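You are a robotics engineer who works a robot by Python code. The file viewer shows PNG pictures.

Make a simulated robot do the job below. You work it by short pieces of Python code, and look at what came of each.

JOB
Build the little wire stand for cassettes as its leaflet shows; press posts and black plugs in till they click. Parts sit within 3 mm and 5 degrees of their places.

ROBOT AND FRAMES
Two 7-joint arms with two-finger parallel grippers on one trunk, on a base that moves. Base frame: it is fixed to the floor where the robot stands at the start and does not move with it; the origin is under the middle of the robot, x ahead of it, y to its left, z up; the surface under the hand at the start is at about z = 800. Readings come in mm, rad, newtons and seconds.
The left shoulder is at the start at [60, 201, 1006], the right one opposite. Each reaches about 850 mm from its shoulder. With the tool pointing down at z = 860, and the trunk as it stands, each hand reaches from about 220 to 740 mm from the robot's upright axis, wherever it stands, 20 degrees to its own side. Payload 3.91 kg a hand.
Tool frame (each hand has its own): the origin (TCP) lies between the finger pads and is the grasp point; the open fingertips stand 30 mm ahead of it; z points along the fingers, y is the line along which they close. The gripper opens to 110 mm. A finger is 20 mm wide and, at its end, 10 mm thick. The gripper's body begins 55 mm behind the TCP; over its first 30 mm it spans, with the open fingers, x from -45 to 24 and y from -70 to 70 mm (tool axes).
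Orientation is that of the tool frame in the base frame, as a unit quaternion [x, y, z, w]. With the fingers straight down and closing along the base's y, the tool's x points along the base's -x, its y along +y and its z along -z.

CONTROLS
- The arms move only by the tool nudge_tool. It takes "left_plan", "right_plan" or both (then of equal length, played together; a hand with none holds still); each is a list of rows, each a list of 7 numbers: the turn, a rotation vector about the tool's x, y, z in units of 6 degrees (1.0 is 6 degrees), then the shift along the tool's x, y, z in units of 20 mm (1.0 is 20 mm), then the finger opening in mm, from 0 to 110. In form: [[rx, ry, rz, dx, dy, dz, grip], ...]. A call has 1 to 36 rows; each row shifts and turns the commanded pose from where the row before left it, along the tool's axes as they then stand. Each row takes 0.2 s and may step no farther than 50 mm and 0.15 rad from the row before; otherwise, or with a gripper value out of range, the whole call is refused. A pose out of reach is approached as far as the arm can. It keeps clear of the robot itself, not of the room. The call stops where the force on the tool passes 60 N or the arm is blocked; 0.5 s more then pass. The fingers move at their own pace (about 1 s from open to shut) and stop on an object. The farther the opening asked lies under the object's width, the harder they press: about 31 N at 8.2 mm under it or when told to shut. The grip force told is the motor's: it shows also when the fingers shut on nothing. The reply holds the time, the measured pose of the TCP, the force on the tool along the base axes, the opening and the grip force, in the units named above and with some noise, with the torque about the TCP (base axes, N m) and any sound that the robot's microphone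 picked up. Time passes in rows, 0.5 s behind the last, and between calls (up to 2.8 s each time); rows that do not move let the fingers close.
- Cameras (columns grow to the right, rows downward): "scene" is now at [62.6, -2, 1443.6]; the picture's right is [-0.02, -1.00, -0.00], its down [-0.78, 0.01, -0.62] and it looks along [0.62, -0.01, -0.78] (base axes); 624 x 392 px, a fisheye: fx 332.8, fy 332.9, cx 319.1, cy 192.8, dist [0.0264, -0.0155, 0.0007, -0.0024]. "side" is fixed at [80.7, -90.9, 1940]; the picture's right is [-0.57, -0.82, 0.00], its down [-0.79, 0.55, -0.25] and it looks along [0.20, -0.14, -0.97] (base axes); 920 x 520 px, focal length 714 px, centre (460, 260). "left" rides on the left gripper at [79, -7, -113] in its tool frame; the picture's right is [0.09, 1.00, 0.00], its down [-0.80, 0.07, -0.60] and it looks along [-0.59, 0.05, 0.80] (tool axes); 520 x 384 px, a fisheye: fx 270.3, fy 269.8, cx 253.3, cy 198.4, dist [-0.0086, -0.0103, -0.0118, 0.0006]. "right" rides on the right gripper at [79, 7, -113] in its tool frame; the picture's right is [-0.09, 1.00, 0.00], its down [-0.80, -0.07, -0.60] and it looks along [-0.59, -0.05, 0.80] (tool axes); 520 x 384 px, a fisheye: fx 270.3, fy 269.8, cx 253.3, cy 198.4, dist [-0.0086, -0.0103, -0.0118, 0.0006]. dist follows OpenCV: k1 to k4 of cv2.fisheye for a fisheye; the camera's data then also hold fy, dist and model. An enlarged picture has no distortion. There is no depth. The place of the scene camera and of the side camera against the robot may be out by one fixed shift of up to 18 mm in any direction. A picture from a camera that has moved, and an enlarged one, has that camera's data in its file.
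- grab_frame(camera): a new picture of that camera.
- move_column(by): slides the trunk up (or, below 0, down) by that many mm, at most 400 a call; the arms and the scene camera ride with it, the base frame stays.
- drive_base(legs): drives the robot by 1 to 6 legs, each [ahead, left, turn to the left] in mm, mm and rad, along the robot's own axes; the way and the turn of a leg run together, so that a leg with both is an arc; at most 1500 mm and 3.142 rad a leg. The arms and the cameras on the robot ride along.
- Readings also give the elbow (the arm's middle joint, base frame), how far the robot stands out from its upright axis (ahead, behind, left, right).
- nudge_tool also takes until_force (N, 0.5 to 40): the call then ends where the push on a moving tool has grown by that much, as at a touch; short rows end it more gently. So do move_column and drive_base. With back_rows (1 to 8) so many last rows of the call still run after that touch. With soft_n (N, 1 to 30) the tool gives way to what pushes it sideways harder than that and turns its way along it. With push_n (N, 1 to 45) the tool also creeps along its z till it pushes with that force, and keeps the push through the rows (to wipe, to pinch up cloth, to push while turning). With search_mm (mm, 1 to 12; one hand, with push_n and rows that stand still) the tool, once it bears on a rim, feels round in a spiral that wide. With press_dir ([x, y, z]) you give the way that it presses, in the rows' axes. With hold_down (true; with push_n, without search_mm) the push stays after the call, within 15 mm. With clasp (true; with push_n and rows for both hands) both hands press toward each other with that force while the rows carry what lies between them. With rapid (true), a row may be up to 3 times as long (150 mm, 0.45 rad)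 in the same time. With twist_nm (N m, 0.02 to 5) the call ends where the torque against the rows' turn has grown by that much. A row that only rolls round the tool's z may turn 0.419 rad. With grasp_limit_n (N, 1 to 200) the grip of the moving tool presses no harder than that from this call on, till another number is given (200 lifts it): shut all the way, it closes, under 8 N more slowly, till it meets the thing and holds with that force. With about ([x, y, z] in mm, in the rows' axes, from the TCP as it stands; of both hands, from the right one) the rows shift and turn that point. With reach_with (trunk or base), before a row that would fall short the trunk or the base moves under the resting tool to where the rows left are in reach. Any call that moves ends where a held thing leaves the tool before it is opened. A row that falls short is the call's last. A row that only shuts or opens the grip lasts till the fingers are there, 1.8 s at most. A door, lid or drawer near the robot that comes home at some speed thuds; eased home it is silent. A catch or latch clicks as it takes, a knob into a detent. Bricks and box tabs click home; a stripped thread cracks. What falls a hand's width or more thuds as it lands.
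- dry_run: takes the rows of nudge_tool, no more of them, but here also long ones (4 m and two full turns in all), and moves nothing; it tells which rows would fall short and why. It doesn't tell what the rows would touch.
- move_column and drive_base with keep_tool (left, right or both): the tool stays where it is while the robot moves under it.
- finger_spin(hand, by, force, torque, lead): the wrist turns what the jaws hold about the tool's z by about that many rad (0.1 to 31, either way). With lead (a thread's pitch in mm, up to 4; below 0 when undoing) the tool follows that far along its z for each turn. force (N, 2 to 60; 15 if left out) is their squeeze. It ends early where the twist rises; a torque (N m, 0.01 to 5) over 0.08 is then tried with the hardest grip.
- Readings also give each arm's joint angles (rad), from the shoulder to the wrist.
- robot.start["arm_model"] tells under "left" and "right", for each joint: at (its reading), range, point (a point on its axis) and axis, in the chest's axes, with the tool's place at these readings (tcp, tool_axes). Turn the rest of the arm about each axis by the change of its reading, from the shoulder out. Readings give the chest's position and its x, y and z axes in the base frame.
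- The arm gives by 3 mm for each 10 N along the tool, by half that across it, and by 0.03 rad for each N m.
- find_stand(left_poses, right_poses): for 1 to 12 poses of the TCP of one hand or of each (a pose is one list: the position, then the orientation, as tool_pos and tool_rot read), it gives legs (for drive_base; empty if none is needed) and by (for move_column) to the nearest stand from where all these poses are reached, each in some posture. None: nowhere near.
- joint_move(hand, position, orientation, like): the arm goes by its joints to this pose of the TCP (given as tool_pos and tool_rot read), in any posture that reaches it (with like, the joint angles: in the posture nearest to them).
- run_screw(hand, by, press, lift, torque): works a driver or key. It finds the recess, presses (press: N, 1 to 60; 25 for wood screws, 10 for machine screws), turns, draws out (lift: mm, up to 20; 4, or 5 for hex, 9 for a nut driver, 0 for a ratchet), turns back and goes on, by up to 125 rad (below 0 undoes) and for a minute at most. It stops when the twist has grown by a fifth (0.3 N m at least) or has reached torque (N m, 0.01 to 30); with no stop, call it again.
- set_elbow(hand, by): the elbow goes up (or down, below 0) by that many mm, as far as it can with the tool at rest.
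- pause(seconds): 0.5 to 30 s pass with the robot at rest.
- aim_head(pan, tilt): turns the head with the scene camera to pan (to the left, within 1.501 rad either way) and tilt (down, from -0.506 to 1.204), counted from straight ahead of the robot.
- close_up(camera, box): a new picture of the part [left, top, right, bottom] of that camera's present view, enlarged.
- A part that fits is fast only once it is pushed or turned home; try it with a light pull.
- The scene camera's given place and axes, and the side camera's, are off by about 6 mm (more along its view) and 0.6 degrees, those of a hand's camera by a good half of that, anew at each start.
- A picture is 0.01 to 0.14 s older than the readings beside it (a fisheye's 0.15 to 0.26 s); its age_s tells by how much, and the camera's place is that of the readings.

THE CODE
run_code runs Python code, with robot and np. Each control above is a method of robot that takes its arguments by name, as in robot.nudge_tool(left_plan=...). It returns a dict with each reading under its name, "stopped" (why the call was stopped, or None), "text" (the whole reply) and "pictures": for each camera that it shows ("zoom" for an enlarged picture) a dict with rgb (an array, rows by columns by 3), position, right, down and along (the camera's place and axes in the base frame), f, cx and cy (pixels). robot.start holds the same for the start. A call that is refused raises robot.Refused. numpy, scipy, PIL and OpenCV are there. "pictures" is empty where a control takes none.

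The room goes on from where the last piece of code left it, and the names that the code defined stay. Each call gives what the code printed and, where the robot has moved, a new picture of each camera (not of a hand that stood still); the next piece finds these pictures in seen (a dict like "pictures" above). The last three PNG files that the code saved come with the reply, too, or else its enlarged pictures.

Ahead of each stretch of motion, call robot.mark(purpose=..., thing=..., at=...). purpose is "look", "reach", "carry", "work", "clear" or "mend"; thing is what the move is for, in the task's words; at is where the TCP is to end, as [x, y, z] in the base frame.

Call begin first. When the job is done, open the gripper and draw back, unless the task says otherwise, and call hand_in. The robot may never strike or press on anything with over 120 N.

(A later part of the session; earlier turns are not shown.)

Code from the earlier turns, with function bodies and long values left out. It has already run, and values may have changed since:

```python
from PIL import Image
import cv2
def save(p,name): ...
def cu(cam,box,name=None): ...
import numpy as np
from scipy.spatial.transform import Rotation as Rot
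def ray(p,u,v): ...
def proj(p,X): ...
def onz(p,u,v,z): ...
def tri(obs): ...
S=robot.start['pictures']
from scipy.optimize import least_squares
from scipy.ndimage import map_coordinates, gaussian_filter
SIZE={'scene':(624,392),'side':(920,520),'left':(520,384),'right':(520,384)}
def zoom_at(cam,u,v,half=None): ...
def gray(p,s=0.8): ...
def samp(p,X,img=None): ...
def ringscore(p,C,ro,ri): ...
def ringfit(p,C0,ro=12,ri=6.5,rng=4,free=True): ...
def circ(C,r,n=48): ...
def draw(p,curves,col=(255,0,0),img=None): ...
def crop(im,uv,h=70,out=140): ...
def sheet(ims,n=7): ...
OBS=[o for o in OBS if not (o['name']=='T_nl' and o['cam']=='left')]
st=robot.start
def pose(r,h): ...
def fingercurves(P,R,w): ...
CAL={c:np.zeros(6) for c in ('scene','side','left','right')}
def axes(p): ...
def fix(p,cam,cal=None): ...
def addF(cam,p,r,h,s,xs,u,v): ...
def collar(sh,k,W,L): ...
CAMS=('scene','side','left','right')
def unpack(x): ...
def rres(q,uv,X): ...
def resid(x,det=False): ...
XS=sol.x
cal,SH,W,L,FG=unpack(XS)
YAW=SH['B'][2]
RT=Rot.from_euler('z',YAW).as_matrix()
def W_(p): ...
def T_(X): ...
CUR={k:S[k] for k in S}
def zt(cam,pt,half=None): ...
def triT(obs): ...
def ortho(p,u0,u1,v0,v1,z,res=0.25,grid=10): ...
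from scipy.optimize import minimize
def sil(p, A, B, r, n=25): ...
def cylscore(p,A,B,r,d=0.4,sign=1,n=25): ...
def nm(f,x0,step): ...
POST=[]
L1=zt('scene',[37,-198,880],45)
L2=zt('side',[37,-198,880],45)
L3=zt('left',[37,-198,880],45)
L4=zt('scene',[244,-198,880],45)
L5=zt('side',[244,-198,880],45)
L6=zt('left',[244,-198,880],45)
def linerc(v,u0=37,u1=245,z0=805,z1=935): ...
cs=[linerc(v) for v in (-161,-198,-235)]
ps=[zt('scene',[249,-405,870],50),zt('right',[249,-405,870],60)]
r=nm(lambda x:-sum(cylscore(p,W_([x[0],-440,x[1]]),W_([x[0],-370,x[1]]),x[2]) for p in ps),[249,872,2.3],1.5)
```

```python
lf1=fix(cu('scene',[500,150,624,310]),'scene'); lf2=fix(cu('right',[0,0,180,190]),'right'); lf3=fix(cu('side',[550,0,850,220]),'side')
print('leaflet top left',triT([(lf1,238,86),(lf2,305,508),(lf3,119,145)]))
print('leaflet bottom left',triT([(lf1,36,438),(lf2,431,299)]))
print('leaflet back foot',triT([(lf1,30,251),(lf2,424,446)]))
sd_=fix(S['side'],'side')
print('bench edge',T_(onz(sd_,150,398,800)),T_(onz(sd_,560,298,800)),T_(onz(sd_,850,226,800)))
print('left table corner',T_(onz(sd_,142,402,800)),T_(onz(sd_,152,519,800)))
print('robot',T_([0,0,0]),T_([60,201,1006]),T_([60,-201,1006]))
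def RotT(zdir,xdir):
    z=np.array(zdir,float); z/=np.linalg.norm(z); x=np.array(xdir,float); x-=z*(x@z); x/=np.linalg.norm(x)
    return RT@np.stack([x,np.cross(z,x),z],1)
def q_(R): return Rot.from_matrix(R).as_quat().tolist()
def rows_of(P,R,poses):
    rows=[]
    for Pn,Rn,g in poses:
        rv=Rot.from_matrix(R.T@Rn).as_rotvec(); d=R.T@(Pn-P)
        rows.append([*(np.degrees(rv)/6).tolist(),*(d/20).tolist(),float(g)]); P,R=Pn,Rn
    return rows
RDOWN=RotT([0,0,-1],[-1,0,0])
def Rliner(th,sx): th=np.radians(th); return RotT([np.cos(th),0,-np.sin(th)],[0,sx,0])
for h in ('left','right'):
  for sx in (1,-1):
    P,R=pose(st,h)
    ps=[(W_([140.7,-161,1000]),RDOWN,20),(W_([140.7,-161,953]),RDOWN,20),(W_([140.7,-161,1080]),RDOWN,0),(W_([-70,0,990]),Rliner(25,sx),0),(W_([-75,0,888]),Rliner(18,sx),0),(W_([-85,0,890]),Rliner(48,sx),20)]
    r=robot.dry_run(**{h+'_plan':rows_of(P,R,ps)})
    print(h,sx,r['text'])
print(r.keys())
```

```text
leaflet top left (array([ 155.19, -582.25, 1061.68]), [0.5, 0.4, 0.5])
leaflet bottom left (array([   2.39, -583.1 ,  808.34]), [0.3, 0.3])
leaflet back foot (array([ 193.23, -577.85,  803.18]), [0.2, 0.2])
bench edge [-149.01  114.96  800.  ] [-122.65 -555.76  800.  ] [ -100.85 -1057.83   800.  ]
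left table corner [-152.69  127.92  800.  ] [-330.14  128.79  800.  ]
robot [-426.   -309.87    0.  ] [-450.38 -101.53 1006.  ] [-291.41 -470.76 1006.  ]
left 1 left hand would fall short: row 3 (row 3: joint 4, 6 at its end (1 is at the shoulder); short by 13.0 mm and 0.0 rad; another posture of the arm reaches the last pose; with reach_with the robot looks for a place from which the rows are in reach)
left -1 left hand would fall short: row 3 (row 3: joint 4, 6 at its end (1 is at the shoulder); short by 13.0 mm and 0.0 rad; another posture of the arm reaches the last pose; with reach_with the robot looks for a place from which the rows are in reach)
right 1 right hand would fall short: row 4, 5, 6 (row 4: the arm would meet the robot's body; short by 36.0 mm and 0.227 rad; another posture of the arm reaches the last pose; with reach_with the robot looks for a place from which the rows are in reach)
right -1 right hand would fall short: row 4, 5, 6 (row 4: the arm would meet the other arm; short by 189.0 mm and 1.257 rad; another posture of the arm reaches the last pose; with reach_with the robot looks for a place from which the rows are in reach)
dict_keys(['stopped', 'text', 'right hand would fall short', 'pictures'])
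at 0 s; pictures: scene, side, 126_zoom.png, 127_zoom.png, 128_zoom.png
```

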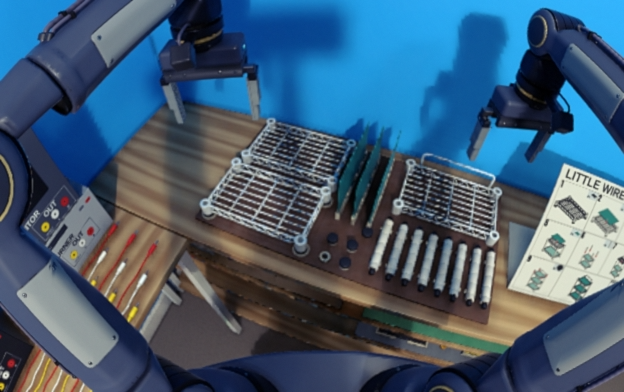

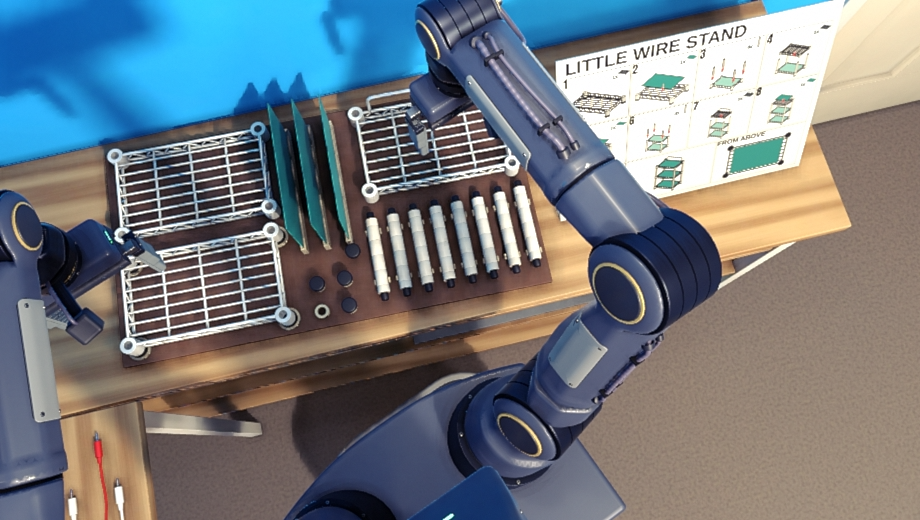

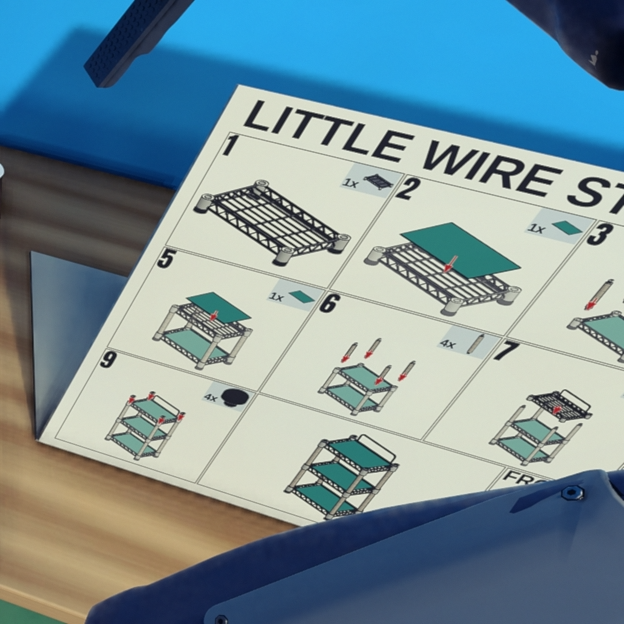

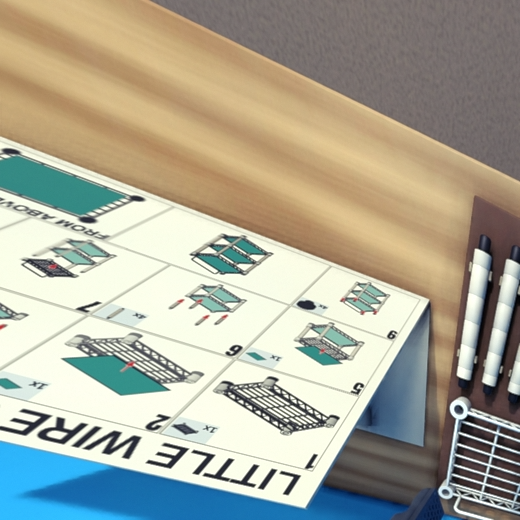

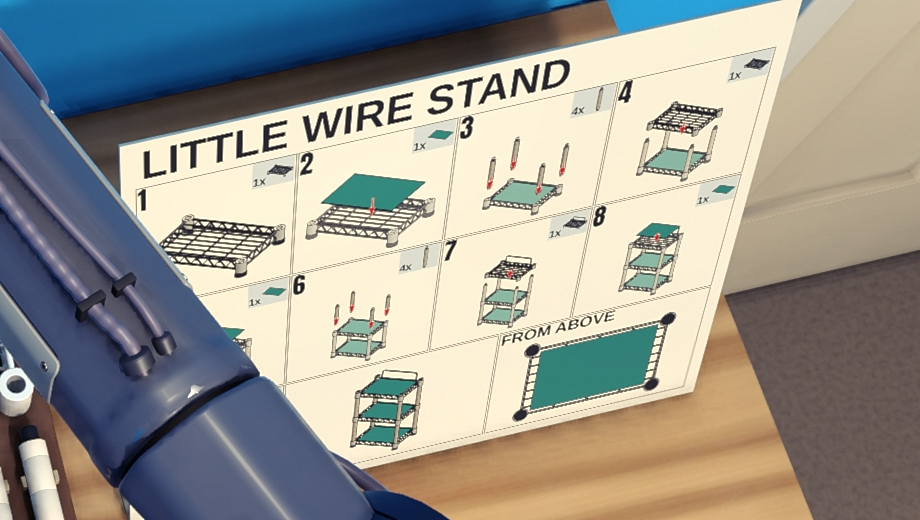

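```python
LAST=dict(st); LOG=[]
def slerp(R0,R1,t): return R0@Rot.from_rotvec(Rot.from_matrix(R0.T@R1).as_rotvec()*t).as_matrix()
def ang(R0,R1): return np.linalg.norm(Rot.from_matrix(R0.T@R1).as_rotvec())
def mix(a,b,t): return (a[0]+(b[0]-a[0])*t, slerp(a[1],b[1],t), a[2]+(b[2]-a[2])*t)
def wp(pt,R,g,blend=0,v=40): return dict(P=W_(pt),R=R,g=g,b=blend,v=v)
def path(P,R,g,wps,wmax=0.125,acc=14.):
    K=[(P,R,g)]+[(w['P'],w['R'],w['g']) for w in wps]
    ln=[max(np.linalg.norm(K[i+1][0]-K[i][0]),ang(K[i][1],K[i+1][1])*40/wmax,1e-3) for i in range(len(wps))]
    D=[K[0]]; V=[wps[0]['v']]; t0=0
    for i,w in enumerate(wps):
        b=w['b'] if i<len(wps)-1 else 0
        t1=1-min(b/ln[i],.5) if b else 1
        for t in np.linspace(t0,t1,max(3,int(ln[i]*(t1-t0)/1.5)))[1:]: D.append(mix(K[i],K[i+1],t)); V.append(w['v'])
        t0=0
        if b:
            t0=min(b/ln[i+1],.5); A=mix(K[i],K[i+1],t1); C=mix(K[i+1],K[i+2],t0)
            for t in np.linspace(0,1,30)[1:]: D.append(mix(mix(A,K[i+1],t),mix(K[i+1],C,t),t)); V.append(w['v']*(1-t)+wps[i+1]['v']*t)
        elif i<len(wps)-1: V[-1]=min(V[-1],5)
    ds=np.array([max(np.linalg.norm(D[i+1][0]-D[i][0]),ang(D[i][1],D[i+1][1])*40/wmax,1e-4) for i in range(len(D)-1)])
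    V=np.array(V,float); V[0]=min(V[0],3); V[-1]=min(V[-1],2)
    for i in range(len(ds)): V[i+1]=min(V[i+1],np.sqrt(V[i]**2+2*acc*ds[i]))
    for i in range(len(ds))[::-1]: V[i]=min(V[i],np.sqrt(V[i+1]**2+2*acc*.7*ds[i]))
    T=np.r_[0,np.cumsum(ds/((V[1:]+V[:-1])/2))]; n=max(1,int(np.ceil(T[-1])))
    out=[]
    for t in np.linspace(0,T[-1],n+1)[1:]:
        i=min(np.searchsorted(T,t,side='right')-1,len(ds)-1); out.append(mix(D[i],D[i+1],min(1,(t-T[i])/(T[i+1]-T[i]))))
    return out
def boxpts(x,y,z,s=8):
    g=[np.linspace(a,b,max(2,int(np.ceil((b-a)/s))+1)) for a,b in (x,y,z)]
    G=np.stack(np.meshgrid(*g,indexing='ij'),-1).reshape(-1,3)
    m=np.zeros(len(G),bool)
    for k,(a,b) in enumerate((x,y,z)): m|=np.isclose(G[:,k],a)|np.isclose(G[:,k],b)
    return G[m]
BODY=np.vstack([boxpts((-45,24),(-70,70),(-135,-55)),boxpts((24,112),(-30,30),(-150,-98))]+[circ([0,0,z],50,24) for z in range(-255,-135,15)])
def fingers(g):
    o=[]
    for s in (1,-1):
        o+=[boxpts((-10,10),(g/2,g/2+10),(5,30),4)*[1,s,1],boxpts((-10,10),(g/2,g/2+16),(-55,5),5)*[1,s,1]]
    return np.vstack(o)
OBST={'bench':((-150,400),(-1100,600),(700,806)),'wall':((313,400),(-1100,600),(700,2000)),'B':((-82.5,82.5),(-132.5,132.5),(800,849.5)),'M':((102,268),(-132.5,132.5),(800,837.4)),
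 'T':((96,262),(-538,-272),(800,837.4)),'rail':((246,252),(-505,-305),(800,884)),'L1':((36,246),(-165,-160),(800,935)),'L2':((36,246),(-202,-197),(800,935)),'L3':((36,246),(-241.5,-237),(800,935)),
 'slots':((32,250),(-243,-159),(800,832)),'plugs':((-83,30),(-253,-162),(800,826)),'ltable':((-900,-152),(128,900),(700,830))}
for i in range(8): OBST['p%d'%i]=((-74,80),(POST[i][0]-9.5,POST[i][0]+9.5),(800,826.5))
def sdf(X,b):
    lo=np.array([a for a,_ in b]); hi=np.array([a for _,a in b]); d=np.maximum(lo-X,X-hi)
    return np.linalg.norm(np.maximum(d,0),axis=1)+np.minimum(d.max(1),0)
def clear(poses,held=None,lim=15,skip=()):
    res={}
    for k,(P,R,g) in enumerate(poses):
        for nm_,pts in (('body',BODY),('fing',fingers(g)),('held',held)):
            if pts is None: continue
            X=T_(P+pts@R.T); ds={n:sdf(X,b).min() for n,b in OBST.items() if n not in skip}
            dl=np.maximum(np.maximum(X[:,1]+578,X[:,2]-1063),-((X[:,0]-2)*.857-(X[:,2]-808)*.516)); ds['leaflet']=dl.min()
            for n,d in ds.items():
                if d<lim and d<res.get((nm_,n),(1e9,))[0]: res[nm_,n]=(round(float(d),1),k)
    return res
GRIP={'left':110.,'right':110.}
def cur(h): return pose(LAST,h)
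def show(h,r=None):
    r=r or LAST; P,R=pose(r,h)
    print(h,'T',T_(P),'z',RT.T@R[:,2],'x',RT.T@R[:,0],'w',r[h+'_width'],'gf',r[h+'_finger_force'],'F',np.array(r[h+'_wrist_force'])@RT,'M',np.array(r[h+'_wrist_torque'])@RT,'q',r[h+'_joint angles'])
def upd(r):
    LAST.update({k:v for k,v in r.items() if k!='pictures'}); LOG.append({k:v for k,v in r.items() if k!='pictures'})
    for k,p in r['pictures'].items(): CUR[k]=p
    extra=[l for l in r['text'].split('\n') if not any(l.startswith(s) for s in ('left_','right_','time_s','trunk travel','robot x','stands out','chest','head pan'))]
    print('t',r.get('time_s'),'stopped',r['stopped'],'|',' / '.join(extra))
def dry(h,poses):
    P,R=cur(h); step=int(np.ceil(len(poses)/36)); ps=poses[::-1][::step][::-1]
    return robot.dry_run(**{h+'_plan':rows_of(P,R,ps)})['text']
CMD={}
def go(h,poses,start=None,**kw):
    P,R=start or cur(h); rows=rows_of(P,R,poses)
    for i in range(0,len(rows),36):
        r=robot.nudge_tool(**{h+'_plan':rows[i:i+36]},**kw); upd(r)
        if r['stopped']: break
    GRIP[h]=poses[-1][2]; CMD[h]=poses[-1][:2]
    P,R=cur(h); print(' err',(P-poses[-1][0])@RT,np.degrees(Rot.from_matrix(R@poses[-1][1].T).as_rotvec()@RT)); show(h)
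    return r
def mark(purpose,thing,pt): robot.mark(purpose=purpose,thing=thing,at=[round(float(a),1) for a in W_(pt)])
LINER=boxpts((-104.5,104.5),(-1,1),(17,145))
P,R=cur('left')
p1=path(P,R,110,[wp([140.7,-164,1010],RDOWN,24,35),wp([140.7,-164,951.5],RDOWN,24,0,20)])
print(len(p1),clear(p1))
p2=path(*p1[-1][:2],0,[wp([140.7,-164,1025],RDOWN,0,30,25),wp([60,-50,1045],slerp(RDOWN,Rliner(20,1),.4),0,60),wp([-75,0,960],Rliner(20,1),0,30),wp([-75,0,910],Rliner(18,1),0,0,20)])
print(len(p2),clear(p2[3:],LINER,25,skip=('L1',)))
print(dry('left',p1+p2))
```

```text
13 {('fing', 'L1'): (8.0, 11), ('fing', 'L2'): (11.0, 11)}
22 {('held', 'B'): (14.7, 18)}
every row is in reach
at 0 s; pictures: scene, side
```

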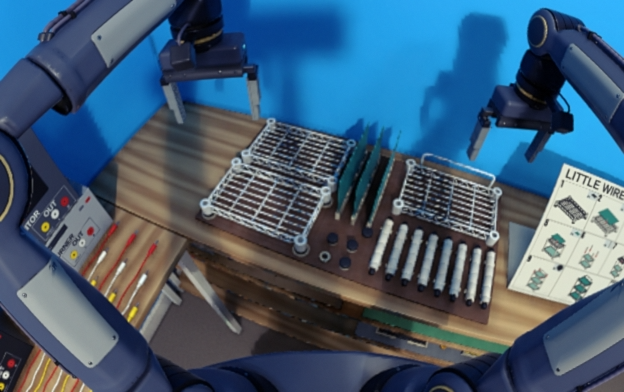

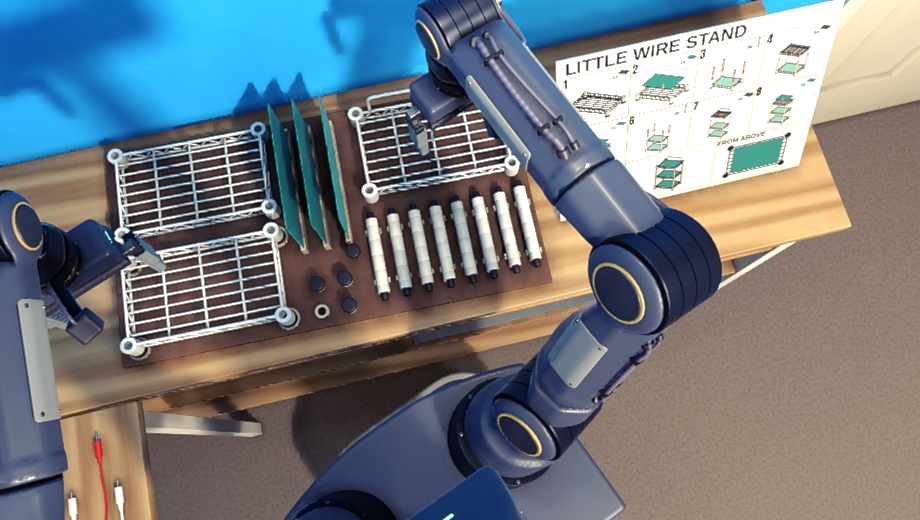

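```python
mark('reach','first liner',[140.7,-164,951.5])
r=go('left',p1)
print(r['text'])
```

```text
t 3.6 stopped None | left joints allow a turn about the tool's z of: [3.316, -2.967]
 err [-1.26  0.91  2.  ] [-0.22 -0.05 -0.02]
left T [ 139.44 -163.09  953.5 ] z [ 0. -0. -1.] x [-1.  0. -0.] w 24.7 gf 0.1 F [-0.71  0.13 -0.4 ] M [ 0.01  0.   -0.01] q [-0.515, 1.164, 0.138, 0.698, -0.417, 1.489, 0.253]
time_s: 3.6
left_tool_pos: [577.4, -88.8, 953.5]
left_tool_rot: [0.202, 0.979, -0.002, 0.0]
left_wrist_force: [-0.6, 0.4, -0.4]
left_wrist_torque: [0.01, 0.0, -0.01]
left_width: 24.7
left_finger_force: 0.1
left_joint angles: [-0.515, 1.164, 0.138, 0.698, -0.417, 1.489, 0.253]
left_elbow: [329.1, 103.0, 1185.9]
right_tool_pos: [419.7, -314.2, 1107.8]
right_tool_rot: [-0.001, 1.0, 0.001, 0.0]
right_wrist_force: [0.2, 0.4, 0.4]
right_wrist_torque: [-0.02, -0.02, 0.0]
right_width: 109.9
right_finger_force: 0.0
right_joint angles: [-0.164, 0.138, -0.19, 1.454, -0.323, 1.545, -0.016]
right_elbow: [105.8, -308.9, 1323.0]
left joints allow a turn about the tool's z of: [3.316, -2.967]
trunk travel left (down, up): [-450.0, 140.0]
robot x, y, heading: [-0.1, 2.4, 0.005]
stands out: [631.0, 287.0, 295.0, 385.0]
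chest position: [2.1, -0.7, 1005.6]
chest axes: [[1.0, 0.0, -0.002], [0.0, 1.0, 0.001], [0.002, -0.001, 1.0]]
head pan, tilt: [-0.017, 0.901]
at 4 s; pictures: scene, left, side
```

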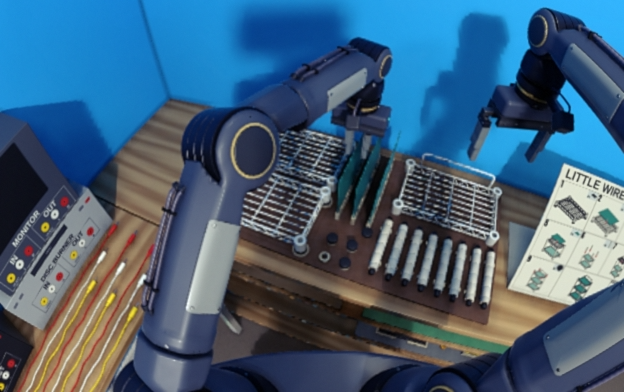

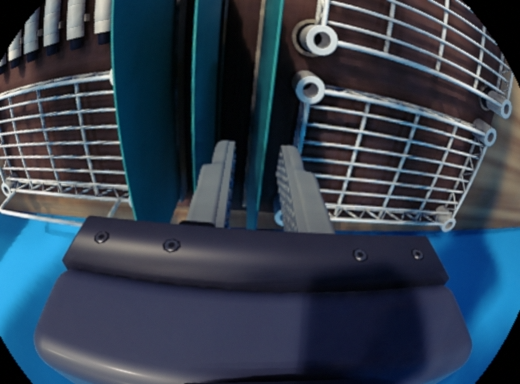

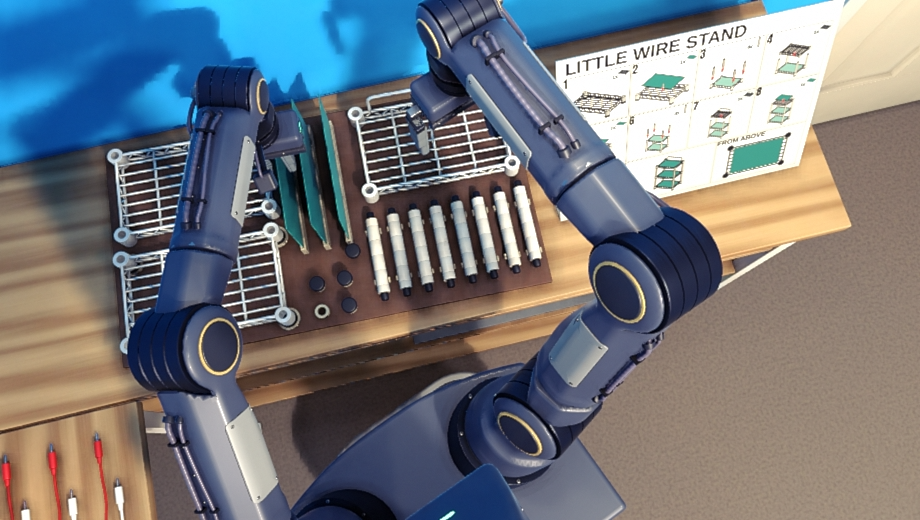

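```python
def collarW(name): return collar(SH[name[0]],name[2:],140,240)
def obs_rings(cam,names,add=False,pts=None,ro=12.45,ri=6.85,rng=3,fn=None):
    out=[];ims=[]
    for n in names:
        C0=collarW(n) if pts is None else W_(pts[n])
        uv=proj(fix(CUR[cam],cam),C0)[0]
        if not(5<uv[0]<SIZE[cam][0]-5 and 5<uv[1]<SIZE[cam][1]-5): print(n,'out of view'); continue
        q=fix(zoom_at(cam,*uv),cam)
        C,_,_,sc=ringfit(q,C0,ro,ri,rng,free=False)
        print(cam,n,'d',(C-C0)@RT,'at',T_(C),round(sc,1)); uv=proj(q,C)[0]
        o=dict(name=n,cam=cam,p=q,C=C,uv=uv,sc=sc,sig=.3); out.append(o)
        h=max(40,1.6*np.ptp(proj(q,circ(C,ro)),axis=0).max()/2)
        ims.append(crop(draw(q,[circ(C,ro),circ(C,ri)]),uv,h))
    if fn and ims: Image.fromarray(sheet(ims,len(ims))).save(fn)
    return out
o1=obs_rings('left',['B_fr','M_nr','B_fl','M_nl','M_fl','T_fr'],fn='a.png')
o2=obs_rings('scene',['B_nr','B_fr','T_nl','T_nr','T_fr','T_fl'],fn='b.png')
P,R=cur('left'); q=zt('scene',T_(P+R@[0,0,20]),25)
Image.fromarray(draw(q,fingercurves(P,R,LAST['left_width']))).save('c.png')
```

```text
left B_fr d [-1.73 -0.53  0.  ] at [  68.27 -120.53  849.45] 0.0
left M_nr d [ 0.08 -2.59  0.  ] at [ 115.12 -122.51  837.36] 0.8
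left B_fl d [-1.21 -0.74  0.  ] at [ 68.79 119.26 849.45] 0.0
left M_nl d [-0.79  0.31  0.  ] at [114.24 120.4  837.36] 0.0
left M_fl d [-11.07  99.37   0.  ] at [243.96 219.47 837.36] 1.1
T_fr out of view
scene B_nr d [0.03 0.17 0.  ] at [ -69.97 -119.83  849.45] 14.3
scene B_fr d [-0.07  0.2   0.  ] at [  69.93 -119.8   849.45] 15.3
scene T_nl d [-0.01  0.07  0.  ] at [ 109.25 -285.2   837.36] 16.6
scene T_nr d [0.1  0.09 0.  ] at [ 109.24 -525.18  837.36] 17.2
scene T_fr d [-0.01  0.12  0.  ] at [ 249.13 -525.22  837.36] 15.7
scene T_fl d [-0.01  0.13  0.  ] at [ 249.25 -285.21  837.36] 15.3
at 4 s; pictures: a.png, b.png, c.png
```

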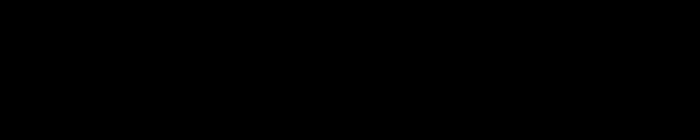

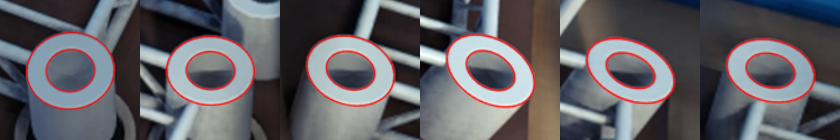

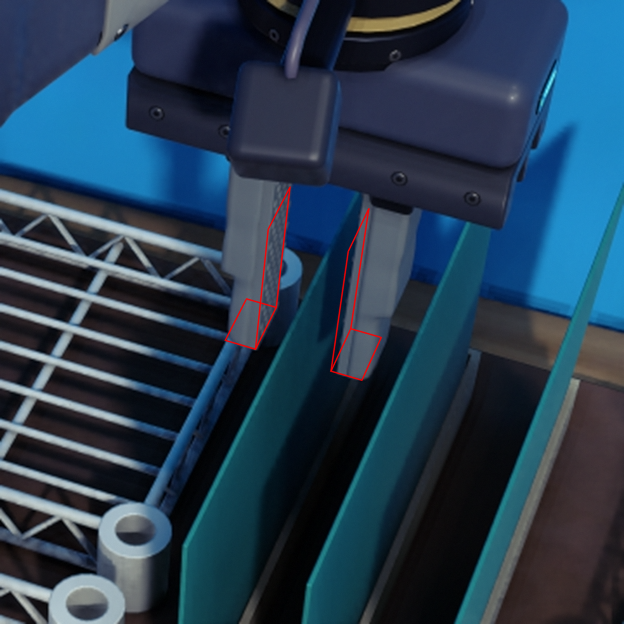

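```python
print({k:v for k,v in CUR['left'].items() if k not in('rgb',) and not k.startswith('_')})
print({k:v for k,v in seen['left'].items() if k not in('rgb',) and not k.startswith('_')})
print(r['pictures'].keys())
uv=proj(fix(seen['left'],'left'),collarW('M_nr'))[0]; print(uv)
q=zoom_at('left',*uv); print({k:v for k,v in q.items() if k!='rgb'}); save(q,'a.png')
```

```text
{'position': array([ 376.9,  146.3, 1270.8]), 'right': array([-0.09,  1.  ,  0.  ]), 'down': array([0.8 , 0.07, 0.59]), 'along': array([ 0.59,  0.05, -0.8 ]), 'f': 270.3, 'cx': 253.3, 'cy': 198.4, 'fy': 269.8, 'dist': array([-0.01, -0.01, -0.01,  0.  ]), 'model': 'fisheye', 'age_s': 0.237}
{'position': array([ 503.3,  -64.3, 1066.9]), 'right': array([ 0.31,  0.95, -0.  ]), 'down': array([ 0.76, -0.25,  0.59]), 'along': array([ 0.56, -0.19, -0.8 ]), 'f': 270.3, 'cx': 253.3, 'cy': 198.4, 'fy': 269.8, 'dist': array([-0.01, -0.01, -0.01,  0.  ]), 'model': 'fisheye', 'age_s': 0.23}
dict_keys([])
[311.01  90.22]
{'position': array([ 503.3,  -64.3, 1066.9]), 'right': array([ 0.31,  0.95, -0.  ]), 'down': array([ 0.76, -0.25,  0.59]), 'along': array([ 0.56, -0.19, -0.8 ]), 'f': 1398.5, 'cx': -84.2, 'cy': 894.0, 'age_s': 0.23}
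at 4 s; pictures: a.png
```

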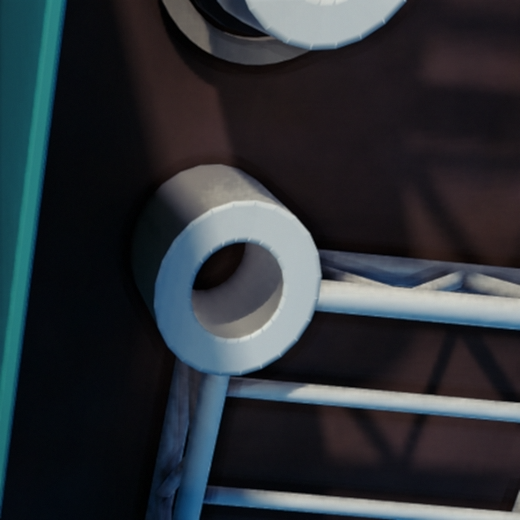

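```python
def fresh(*cams):
    for c in cams or CAMS: CUR[c]=robot.grab_frame(camera=c)['pictures'][c]
fresh()
o1=obs_rings('left',['B_fr','M_nr','B_fl','M_nl','M_fl','T_fr'],fn='a.png')
P,R=cur('left'); q=zt('left',T_(P+R@[0,0,20]),45)
Image.fromarray(draw(q,fingercurves(P,R,LAST['left_width']))).save('c.png')
c=CUR['left']; print(R.T@(c['position']-P))
```

```text
left B_fr d [-0.39 -0.28  0.  ] at [  69.61 -120.28  849.45] 19.0
left M_nr d [-0.06 -0.17  0.  ] at [ 114.98 -120.09  837.36] 17.4
left B_fl d [-0.75  1.34  0.  ] at [ 69.25 121.34 849.45] 10.6
left M_nl d [-0.47  1.56  0.  ] at [114.55 121.65 837.36] 12.9
left M_fl d [0.62 1.81 0.  ] at [255.64 121.9  837.36] 12.4
left T_fr d [ 1.38 -2.52  0.  ] at [ 250.52 -527.86  837.36] 15.4
[  77.65   -7.28 -113.44]
at 4 s; pictures: a.png, c.png
```

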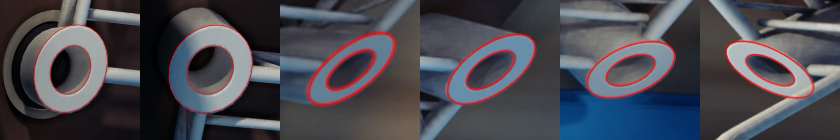

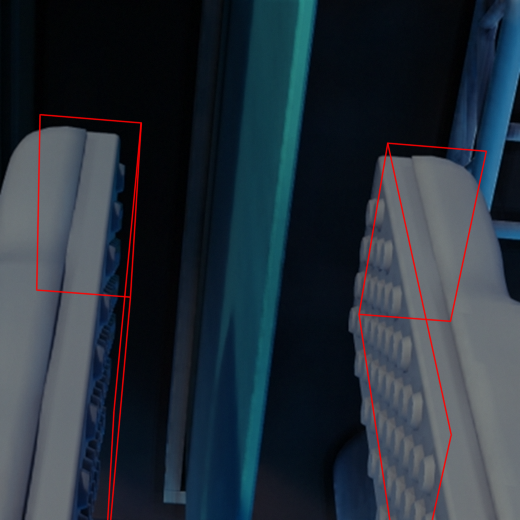

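```python
MOUNT={}
for h in ('left','right'):
    P,R=pose(st,h); MOUNT[h]=(R.T@(S[h]['position']-P), R.T@axes(S[h]))
def campose(p,h):
    raw=p.get('_raw',p); R=axes(raw)@MOUNT[h][1].T; return np.array(raw['position'])-R@MOUNT[h][0],R
def cur(h):
    fresh(h); return campose(CUR[h],h)
def where(h,tgt=None):
    P,R=cur(h); tgt=tgt or CMD.get(h)
    print(h,'at',T_(P),'z',np.round(RT.T@R[:,2],3).tolist(),'x',np.round(RT.T@R[:,0],3).tolist(),*(('err',(P-tgt[0])@RT,np.degrees(Rot.from_matrix(R@tgt[1].T).as_rotvec()@RT)) if tgt else ()))
    return P,R
CMD['left']=p1[-1][:2]
where('left'); where('right',pose(st,'right'))
OBS+=o1+o2
def BA(det=False):
    global XS,SH,FG
    sol=least_squares(resid,XS,x_scale='jac',loss='soft_l1',f_scale=2); XS=sol.x
    if det: resid(XS,True)
    cal,SH,W,L,FG=unpack(XS); CAL.update(cal)
    for c in CAMS: print(c,cal[c][:3],np.degrees(cal[c][3:]))
    for k in SH: print(k,T_([SH[k][0],SH[k][1],SH[k][3]]),round(np.degrees(SH[k][2]-YAW),3))
    print(W,L,FG,'rms',np.sqrt(np.mean(sol.fun**2)))
BA()
for o in o1+o2: print(o['name'],o['cam'],rres(fix(o['p'],o['cam']),o['uv'],collarW(o['name'])))
P,R=cur('left'); q=zt('left',T_(P+R@[0,0,20]),45)
Image.fromarray(draw(q,fingercurves(P,R,LAST['left_width']))).save('c.png')
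```

```text
left at [ 141.21 -164.36  952.59] z [-0.002, -0.004, -1.0] x [-1.0, -0.001, 0.002] err [ 0.51 -0.36  1.09] [-0.21  0.1   0.05]
right at [  82.95 -433.45 1108.25] z [0.0, -0.003, -1.0] x [-0.918, -0.397, 0.001] err [-0.38 -0.9   0.75] [-0.17 -0.02 -0.03]
scene [-7.7   2.2  -0.72] [-0.24  0.34 -0.36]
side [-5.56  3.04 -2.74] [ 0.25 -0.29  0.05]
left [-3.31  1.37  6.84] [0.01 0.03 0.05]
right [ 1.76 -2.3   0.17] [ 0.06  0.16 -0.55]
B [ -0.12  -0.46 850.08] -0.022
M [184.57  -0.53 838.23] -0.008
T [ 178.71 -405.29  838.23] -0.039
139.7908324286806 239.59819745578073 [ 9.63  0.74 29.85] rms 0.5333259207598189
B_fr left [ 0.11 -0.05  0.  ]
M_nr left [-0.27  0.02 -0.08]
B_fl left [ 0.27 -0.11  0.01]
M_nl left [-0.02 -0.   -0.02]
M_fl left [-0.05 -0.02 -0.08]
T_fr left [-0.16  0.44 -0.8 ]
B_nr scene [-0.17 -0.26 -0.11]
B_fr scene [-0.03 -0.39 -0.01]
T_nl scene [ 0.02  0.07 -0.01]
T_nr scene [-0.23 -0.21  0.01]
T_fr scene [-0.08 -0.18  0.07]
T_fl scene [0.06 0.03 0.04]
at 4 s; pictures: c.png
```

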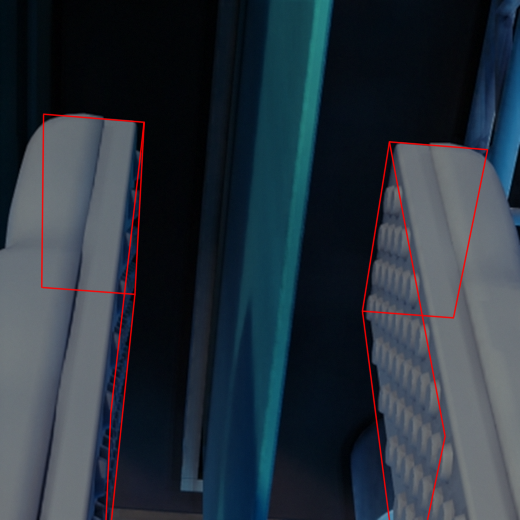

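```python
mark('carry','first liner',[-76,0,912])
P,R=CMD['left']
p2=path(P,R,0,[wp([140.7,-164,1025],RDOWN,0,30,25),wp([60,-50,1045],slerp(RDOWN,Rliner(20,1),.4),0,60),wp([-76,0,960],Rliner(19,1),0,30),wp([-76,0,912],Rliner(18,1),0,0,20)])
r=go('left',[(P,R,0)]+p2,start=(P,R))
```

```text
t 10.3 stopped None | left joints allow a turn about the tool's z of: [2.618, -4.014]
 err [ 0.09  1.16 -0.99] [0.05 0.08 0.46]
left T [-77.05  -0.12 913.2 ] z [ 0.95  0.01 -0.31] x [-0.01  1.    0.  ] w 0.2 gf 31.0 F [-0.39 -0.6   0.4 ] M [ 0.02  0.02 -0.02] q [1.244, 1.363, 1.356, 2.501, -2.866, 0.913, -0.309]
at 10 s; pictures: scene, left, side
```

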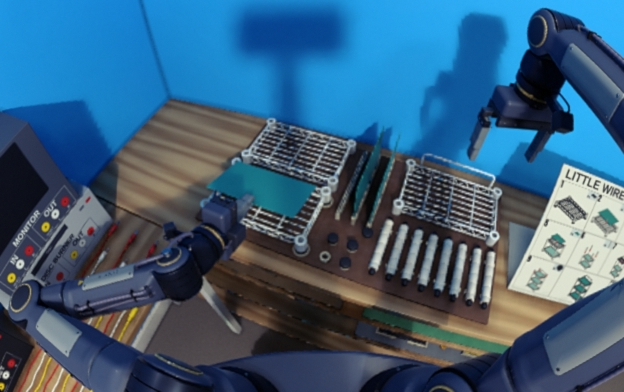

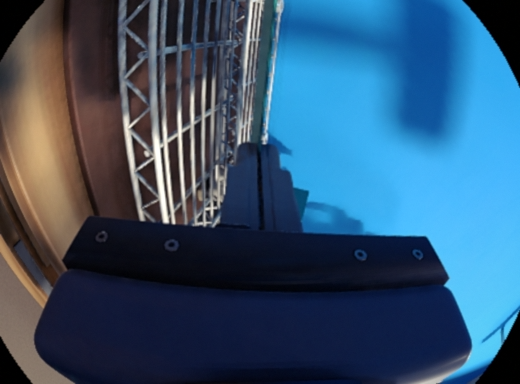

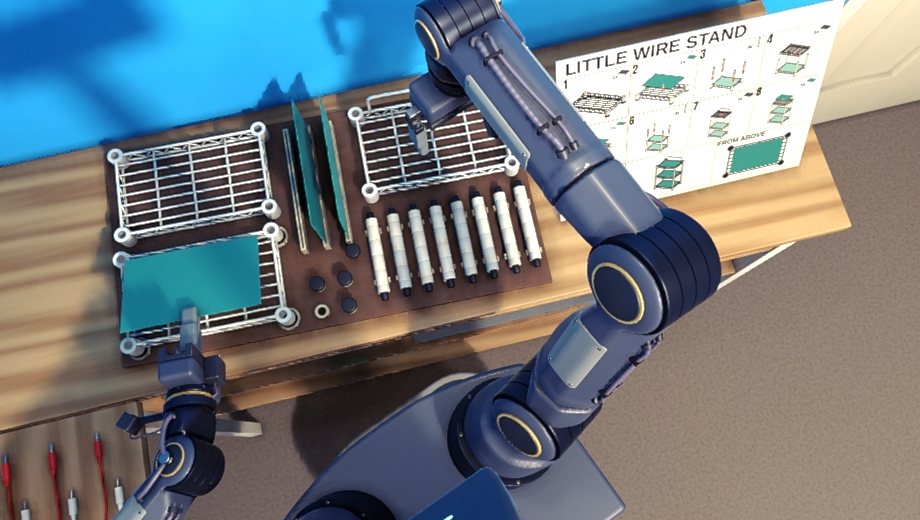

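```python
fresh(); P,R=where('left'); print('elbow',LAST['left_elbow'],T_(LAST['left_elbow']))
def quadfit(ps,P,R,x0,fixsize=None,edges=(0,1,2,3)):
    # liner frame in (P,R): x long, z short, y normal ; params: dx,dy,dz,rx,ry,rz,len,wid
    for p in ps:
        a=np.asarray(p['rgb']).astype(float); p['_teal']=gaussian_filter(np.clip((a[...,1]-a[...,0])/(a[...,1]+a[...,0]+15),0,.4)*250,.8)
    def frame(x):
        Rl=R@Rot.from_rotvec(np.radians(x[3:6])).as_matrix(); return P+R@x[:3],Rl
    def sc(x):
        C,Rl=frame(x); a,b=(x[6]/2,x[7]/2) if fixsize is None else np.array(fixsize)/2; s=0
        t=np.linspace(-.97,.97,50)
        E=[(np.stack([t*a,0*t,0*t+b],1),[0,0,1]),(np.stack([t*a,0*t,0*t-b],1),[0,0,-1]),(np.stack([0*t+a,0*t,t*b],1),[1,0,0]),(np.stack([0*t-a,0*t,t*b],1),[-1,0,0])]
        for p in ps:
            for k in edges:
                X,n=E[k]; X=C+X@Rl.T; n=Rl@n
                d=samp(p,X-n*.7,p['_teal'])-samp(p,X+n*.7,p['_teal']); s+=np.mean(np.clip(d,0,None))
        return -s
    x=np.array(x0,float)
    for st_ in (1.5,.6,.3): r=nm(sc,x,st_); x=r.x
    C,Rl=frame(x); a,b=(x[6]/2,x[7]/2) if fixsize is None else np.array(fixsize)/2
    cor=C+np.array([[a,0,b],[-a,0,b],[-a,0,-b],[a,0,-b],[a,0,b]])@Rl.T
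    return x,cor,-r.fun
c=T_(P+R@[0,0,82]); a=zt('side',c,62); b=zt('scene',c,65)
x,cor,s=quadfit([a,b],P,R,[0,0,82,0,0,0,209,128]); print(x,s); print(T_(cor))
Image.fromarray(draw(a,[cor])).save('a.png'); Image.fromarray(draw(b,[cor])).save('b.png')
q=fix(cu('left',[200,0,340,170]),'left'); Image.fromarray(draw(q,[cor]+fingercurves(P,R,1))).save('c.png')
```

```text
left at [-75.91   1.16 911.01] z [0.951, 0.008, -0.31] x [-0.008, 1.0, 0.001] err [ 0.09  1.16 -0.99] [0.05 0.08 0.46]
elbow [166.0, 519.8, 964.0] [-479.1  233.2  964. ]
[ -0.39   0.84  78.78  -0.48  -0.27  -0.05 208.71 128.39] 529.134749833394
[[  60.03  105.96  867.79]
 [  60.83 -102.75  868.09]
 [ -61.55 -103.17  906.92]
 [ -62.35  105.55  906.61]
 [  60.03  105.96  867.79]]
at 10 s; pictures: a.png, b.png, c.png
```

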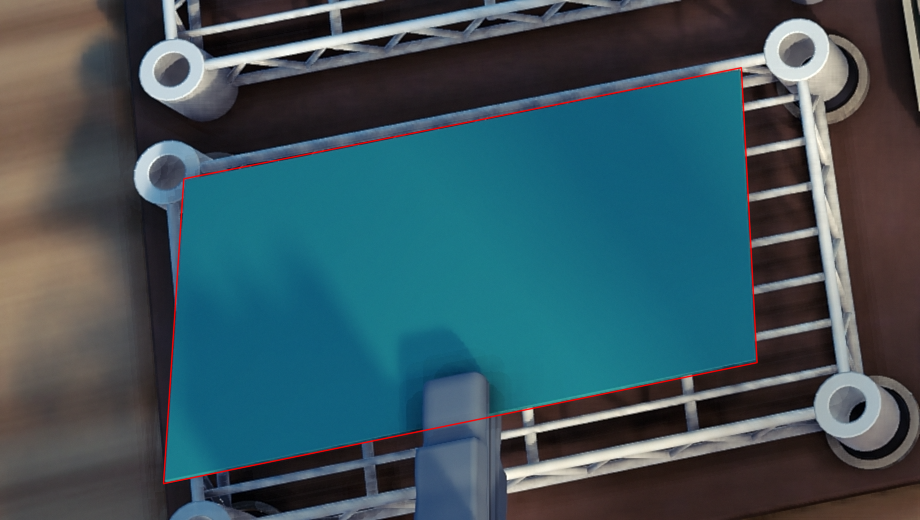

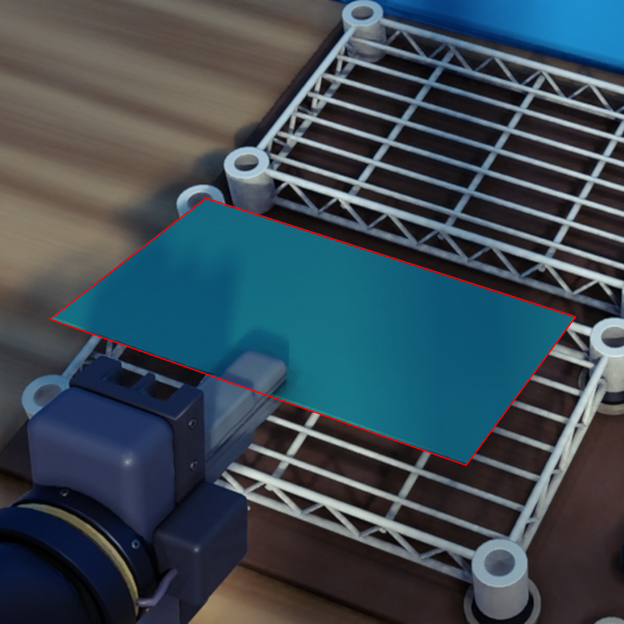

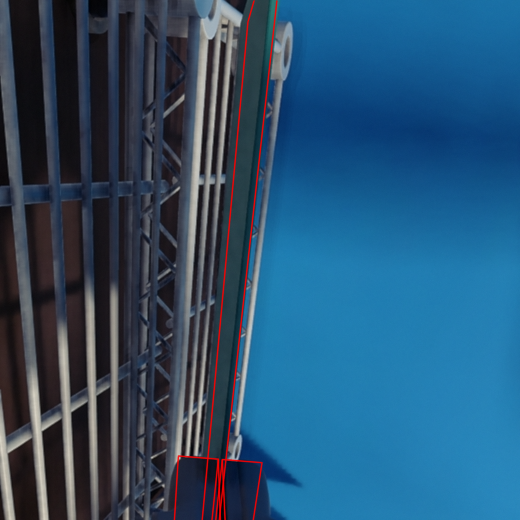

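```python
a=fix(cu('scene',[0,100,190,330]),'scene'); save(a,'a.png')
b=fix(S['left'],'left'); Image.fromarray(cv2.resize(np.asarray(b['rgb']).astype(np.uint8)[0:220,330:520],None,fx=3,fy=3,interpolation=cv2.INTER_CUBIC)).save('b.png')
s_=fix(CUR['scene'],'scene')
for uv in [(117,222),(84,185),(28,120),(188,240)]:
    print(uv,[T_(onz(s_,*uv,z)).round() for z in (780,800,900,1000,1100)])
```

```text
(117, 222) [array([-189.,  369.,  780.]), array([-194.,  349.,  800.]), array([-222.,  252.,  900.]), array([-250.,  154., 1000.]), array([-278.,   56., 1100.])]
(84, 185) [array([-141.,  587.,  780.]), array([-148.,  561.,  800.]), array([-183.,  430.,  900.]), array([-218.,  299., 1000.]), array([-253.,  169., 1100.])]
(28, 120) [array([ -12., 1272.,  780.]), array([ -23., 1225.,  800.]), array([-78., 991., 900.]), array([-132.,  757., 1000.]), array([-186.,  523., 1100.])]
(188, 240) [array([-144.,  147.,  780.]), array([-151.,  134.,  800.]), array([-185.,   69.,  900.]), array([-220.,    5., 1000.]), array([-255.,  -59., 1100.])]
at 10 s; pictures: a.png, b.png
```

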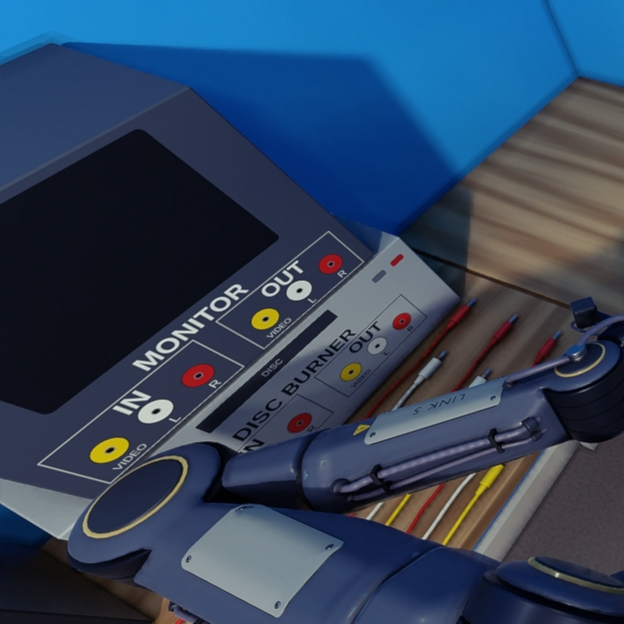

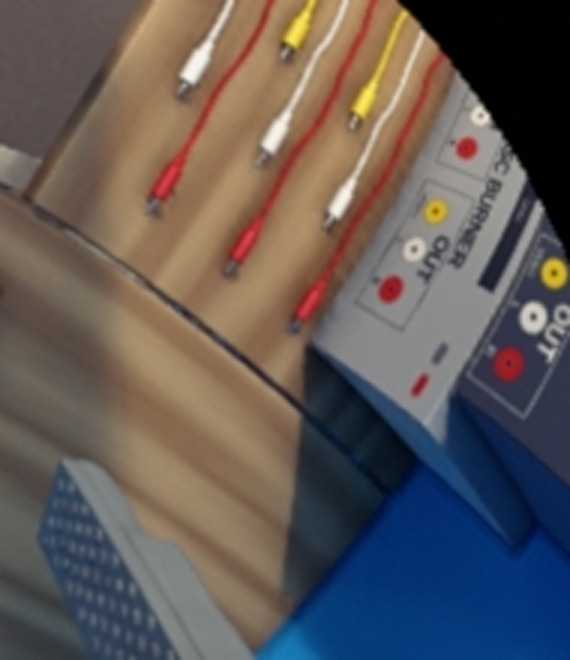

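```python
O=np.array([SH['B'][0],SH['B'][1],0.]); ZB=850.0
OBST['boxes']=((-900,-190),(345,900),(700,1150))
def liner_land(h,cor,zc,lift=0.7):
    # shift so far edge (top face) is at u=63.7, v centred, just over the deck
    c=T_(cor); far=(c[0]+c[1])/2; e=c[0]-c[1]
    if e[1]<0: e=-e
    yaw=np.arctan2(e[0],e[1]); roll=-np.arctan2(e[2],e[1])
    dR=RT@Rot.from_rotvec([roll,0,yaw]).as_matrix()@RT.T
    F=W_(far); Ft=W_([64.0,0,zc-5.6+lift+1.9])
    P,R=CMD[h]; return Ft+dR@(P-F),dR@R
Pt,Rt=liner_land('left',cor,ZB); print(T_(Pt),RT.T@Rt[:,2])
p3=path(*CMD['left'],0,[dict(P=Pt,R=Rt,g=0,b=0,v=10)])
def liner_release(P,R,e,zc,sx=1,g=22,phi=48):
    sy=np.sign(R[2,1]); out=[(P,R,g)]
    E0=P+R@[0,-sy*g/2,e]; hE=21.
    E1=W_([64-np.sqrt(128**2-hE**2),T_(E0)[1],zc-5.6+hE])
    th0=np.arcsin(-R[2,2]); n=6
    for k in range(1,n+1):
        t=k/n; t=t*t*(3-2*t)*.5+t*.5
        Rk=Rot.from_rotvec(RT[:,1]*(np.radians(phi)-th0)*t).as_matrix()@R
        out.append((E0+(E1-E0)*t-Rk@[0,-sy*g/2,e],Rk,g))
    P1,R1=out[-1][:2]
    for s,dz in ((3,.5),(8,1.5),(14,3),(21,3.5),(32,3),(48,0),(62,0),(68,0)):
        out.append((P1-R1[:,2]*s-R1[:,1]*sy*dz*.67,R1,g))
    return out
p4=liner_release(Pt,Rt,14.7,ZB)
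print(len(p3),clear(p3+p4,lim=20)); print(dry('left',p3+p4))
mark('carry','first liner',T_(Pt))
r=go('left',p3,start=CMD['left']); print(LAST['left_elbow'])
fresh(); P,R=where('left')
c=T_(P+R@[0,0,82]); a=zt('side',c,62); b=zt('scene',c,65)
x,cor,s=quadfit([a,b],P,R,x,fixsize=(208.7,128.4)); print(x,s); print(T_(cor))
Image.fromarray(draw(a,[cor])).save('a.png'); Image.fromarray(draw(b,[cor])).save('b.png')
```

```text
[-72.43  -1.14 891.06] [ 0.95 -0.   -0.31]
3 {('fing', 'B'): (-2.2, 9)}
every row is in reach
t 11.4 stopped None | left joints allow a turn about the tool's z of: [2.443, -4.014]
 err [ 1.4   0.52 -0.45] [-0.03  0.19  0.3 ]
left T [-72.    -1.24 892.  ] z [ 0.95 -0.   -0.31] x [0. 1. 0.] w 0.2 gf 31.1 F [-0.04 -0.67  0.  ] M [-0.03  0.01  0.02] q [1.293, 1.588, 1.367, 2.477, -2.854, 0.935, -0.548]
[151.0, 506.4, 891.9]
left at [-71.03  -0.63 890.61] z [0.95, 0.002, -0.312] x [-0.001, 1.0, 0.001] err [ 1.4   0.52 -0.45] [-0.03  0.19  0.3 ]
[ -1.     1.1   77.52  -0.58  -0.4   -0.07 204.46 148.74] 509.2609459013429
[[  64.66  102.51  847.78]
 [  63.65 -106.19  848.29]
 [ -58.73 -105.5   887.14]
 [ -57.73  103.19  886.62]
 [  64.66  102.51  847.78]]
at 11 s; pictures: scene, left, side, a.png, b.png
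```

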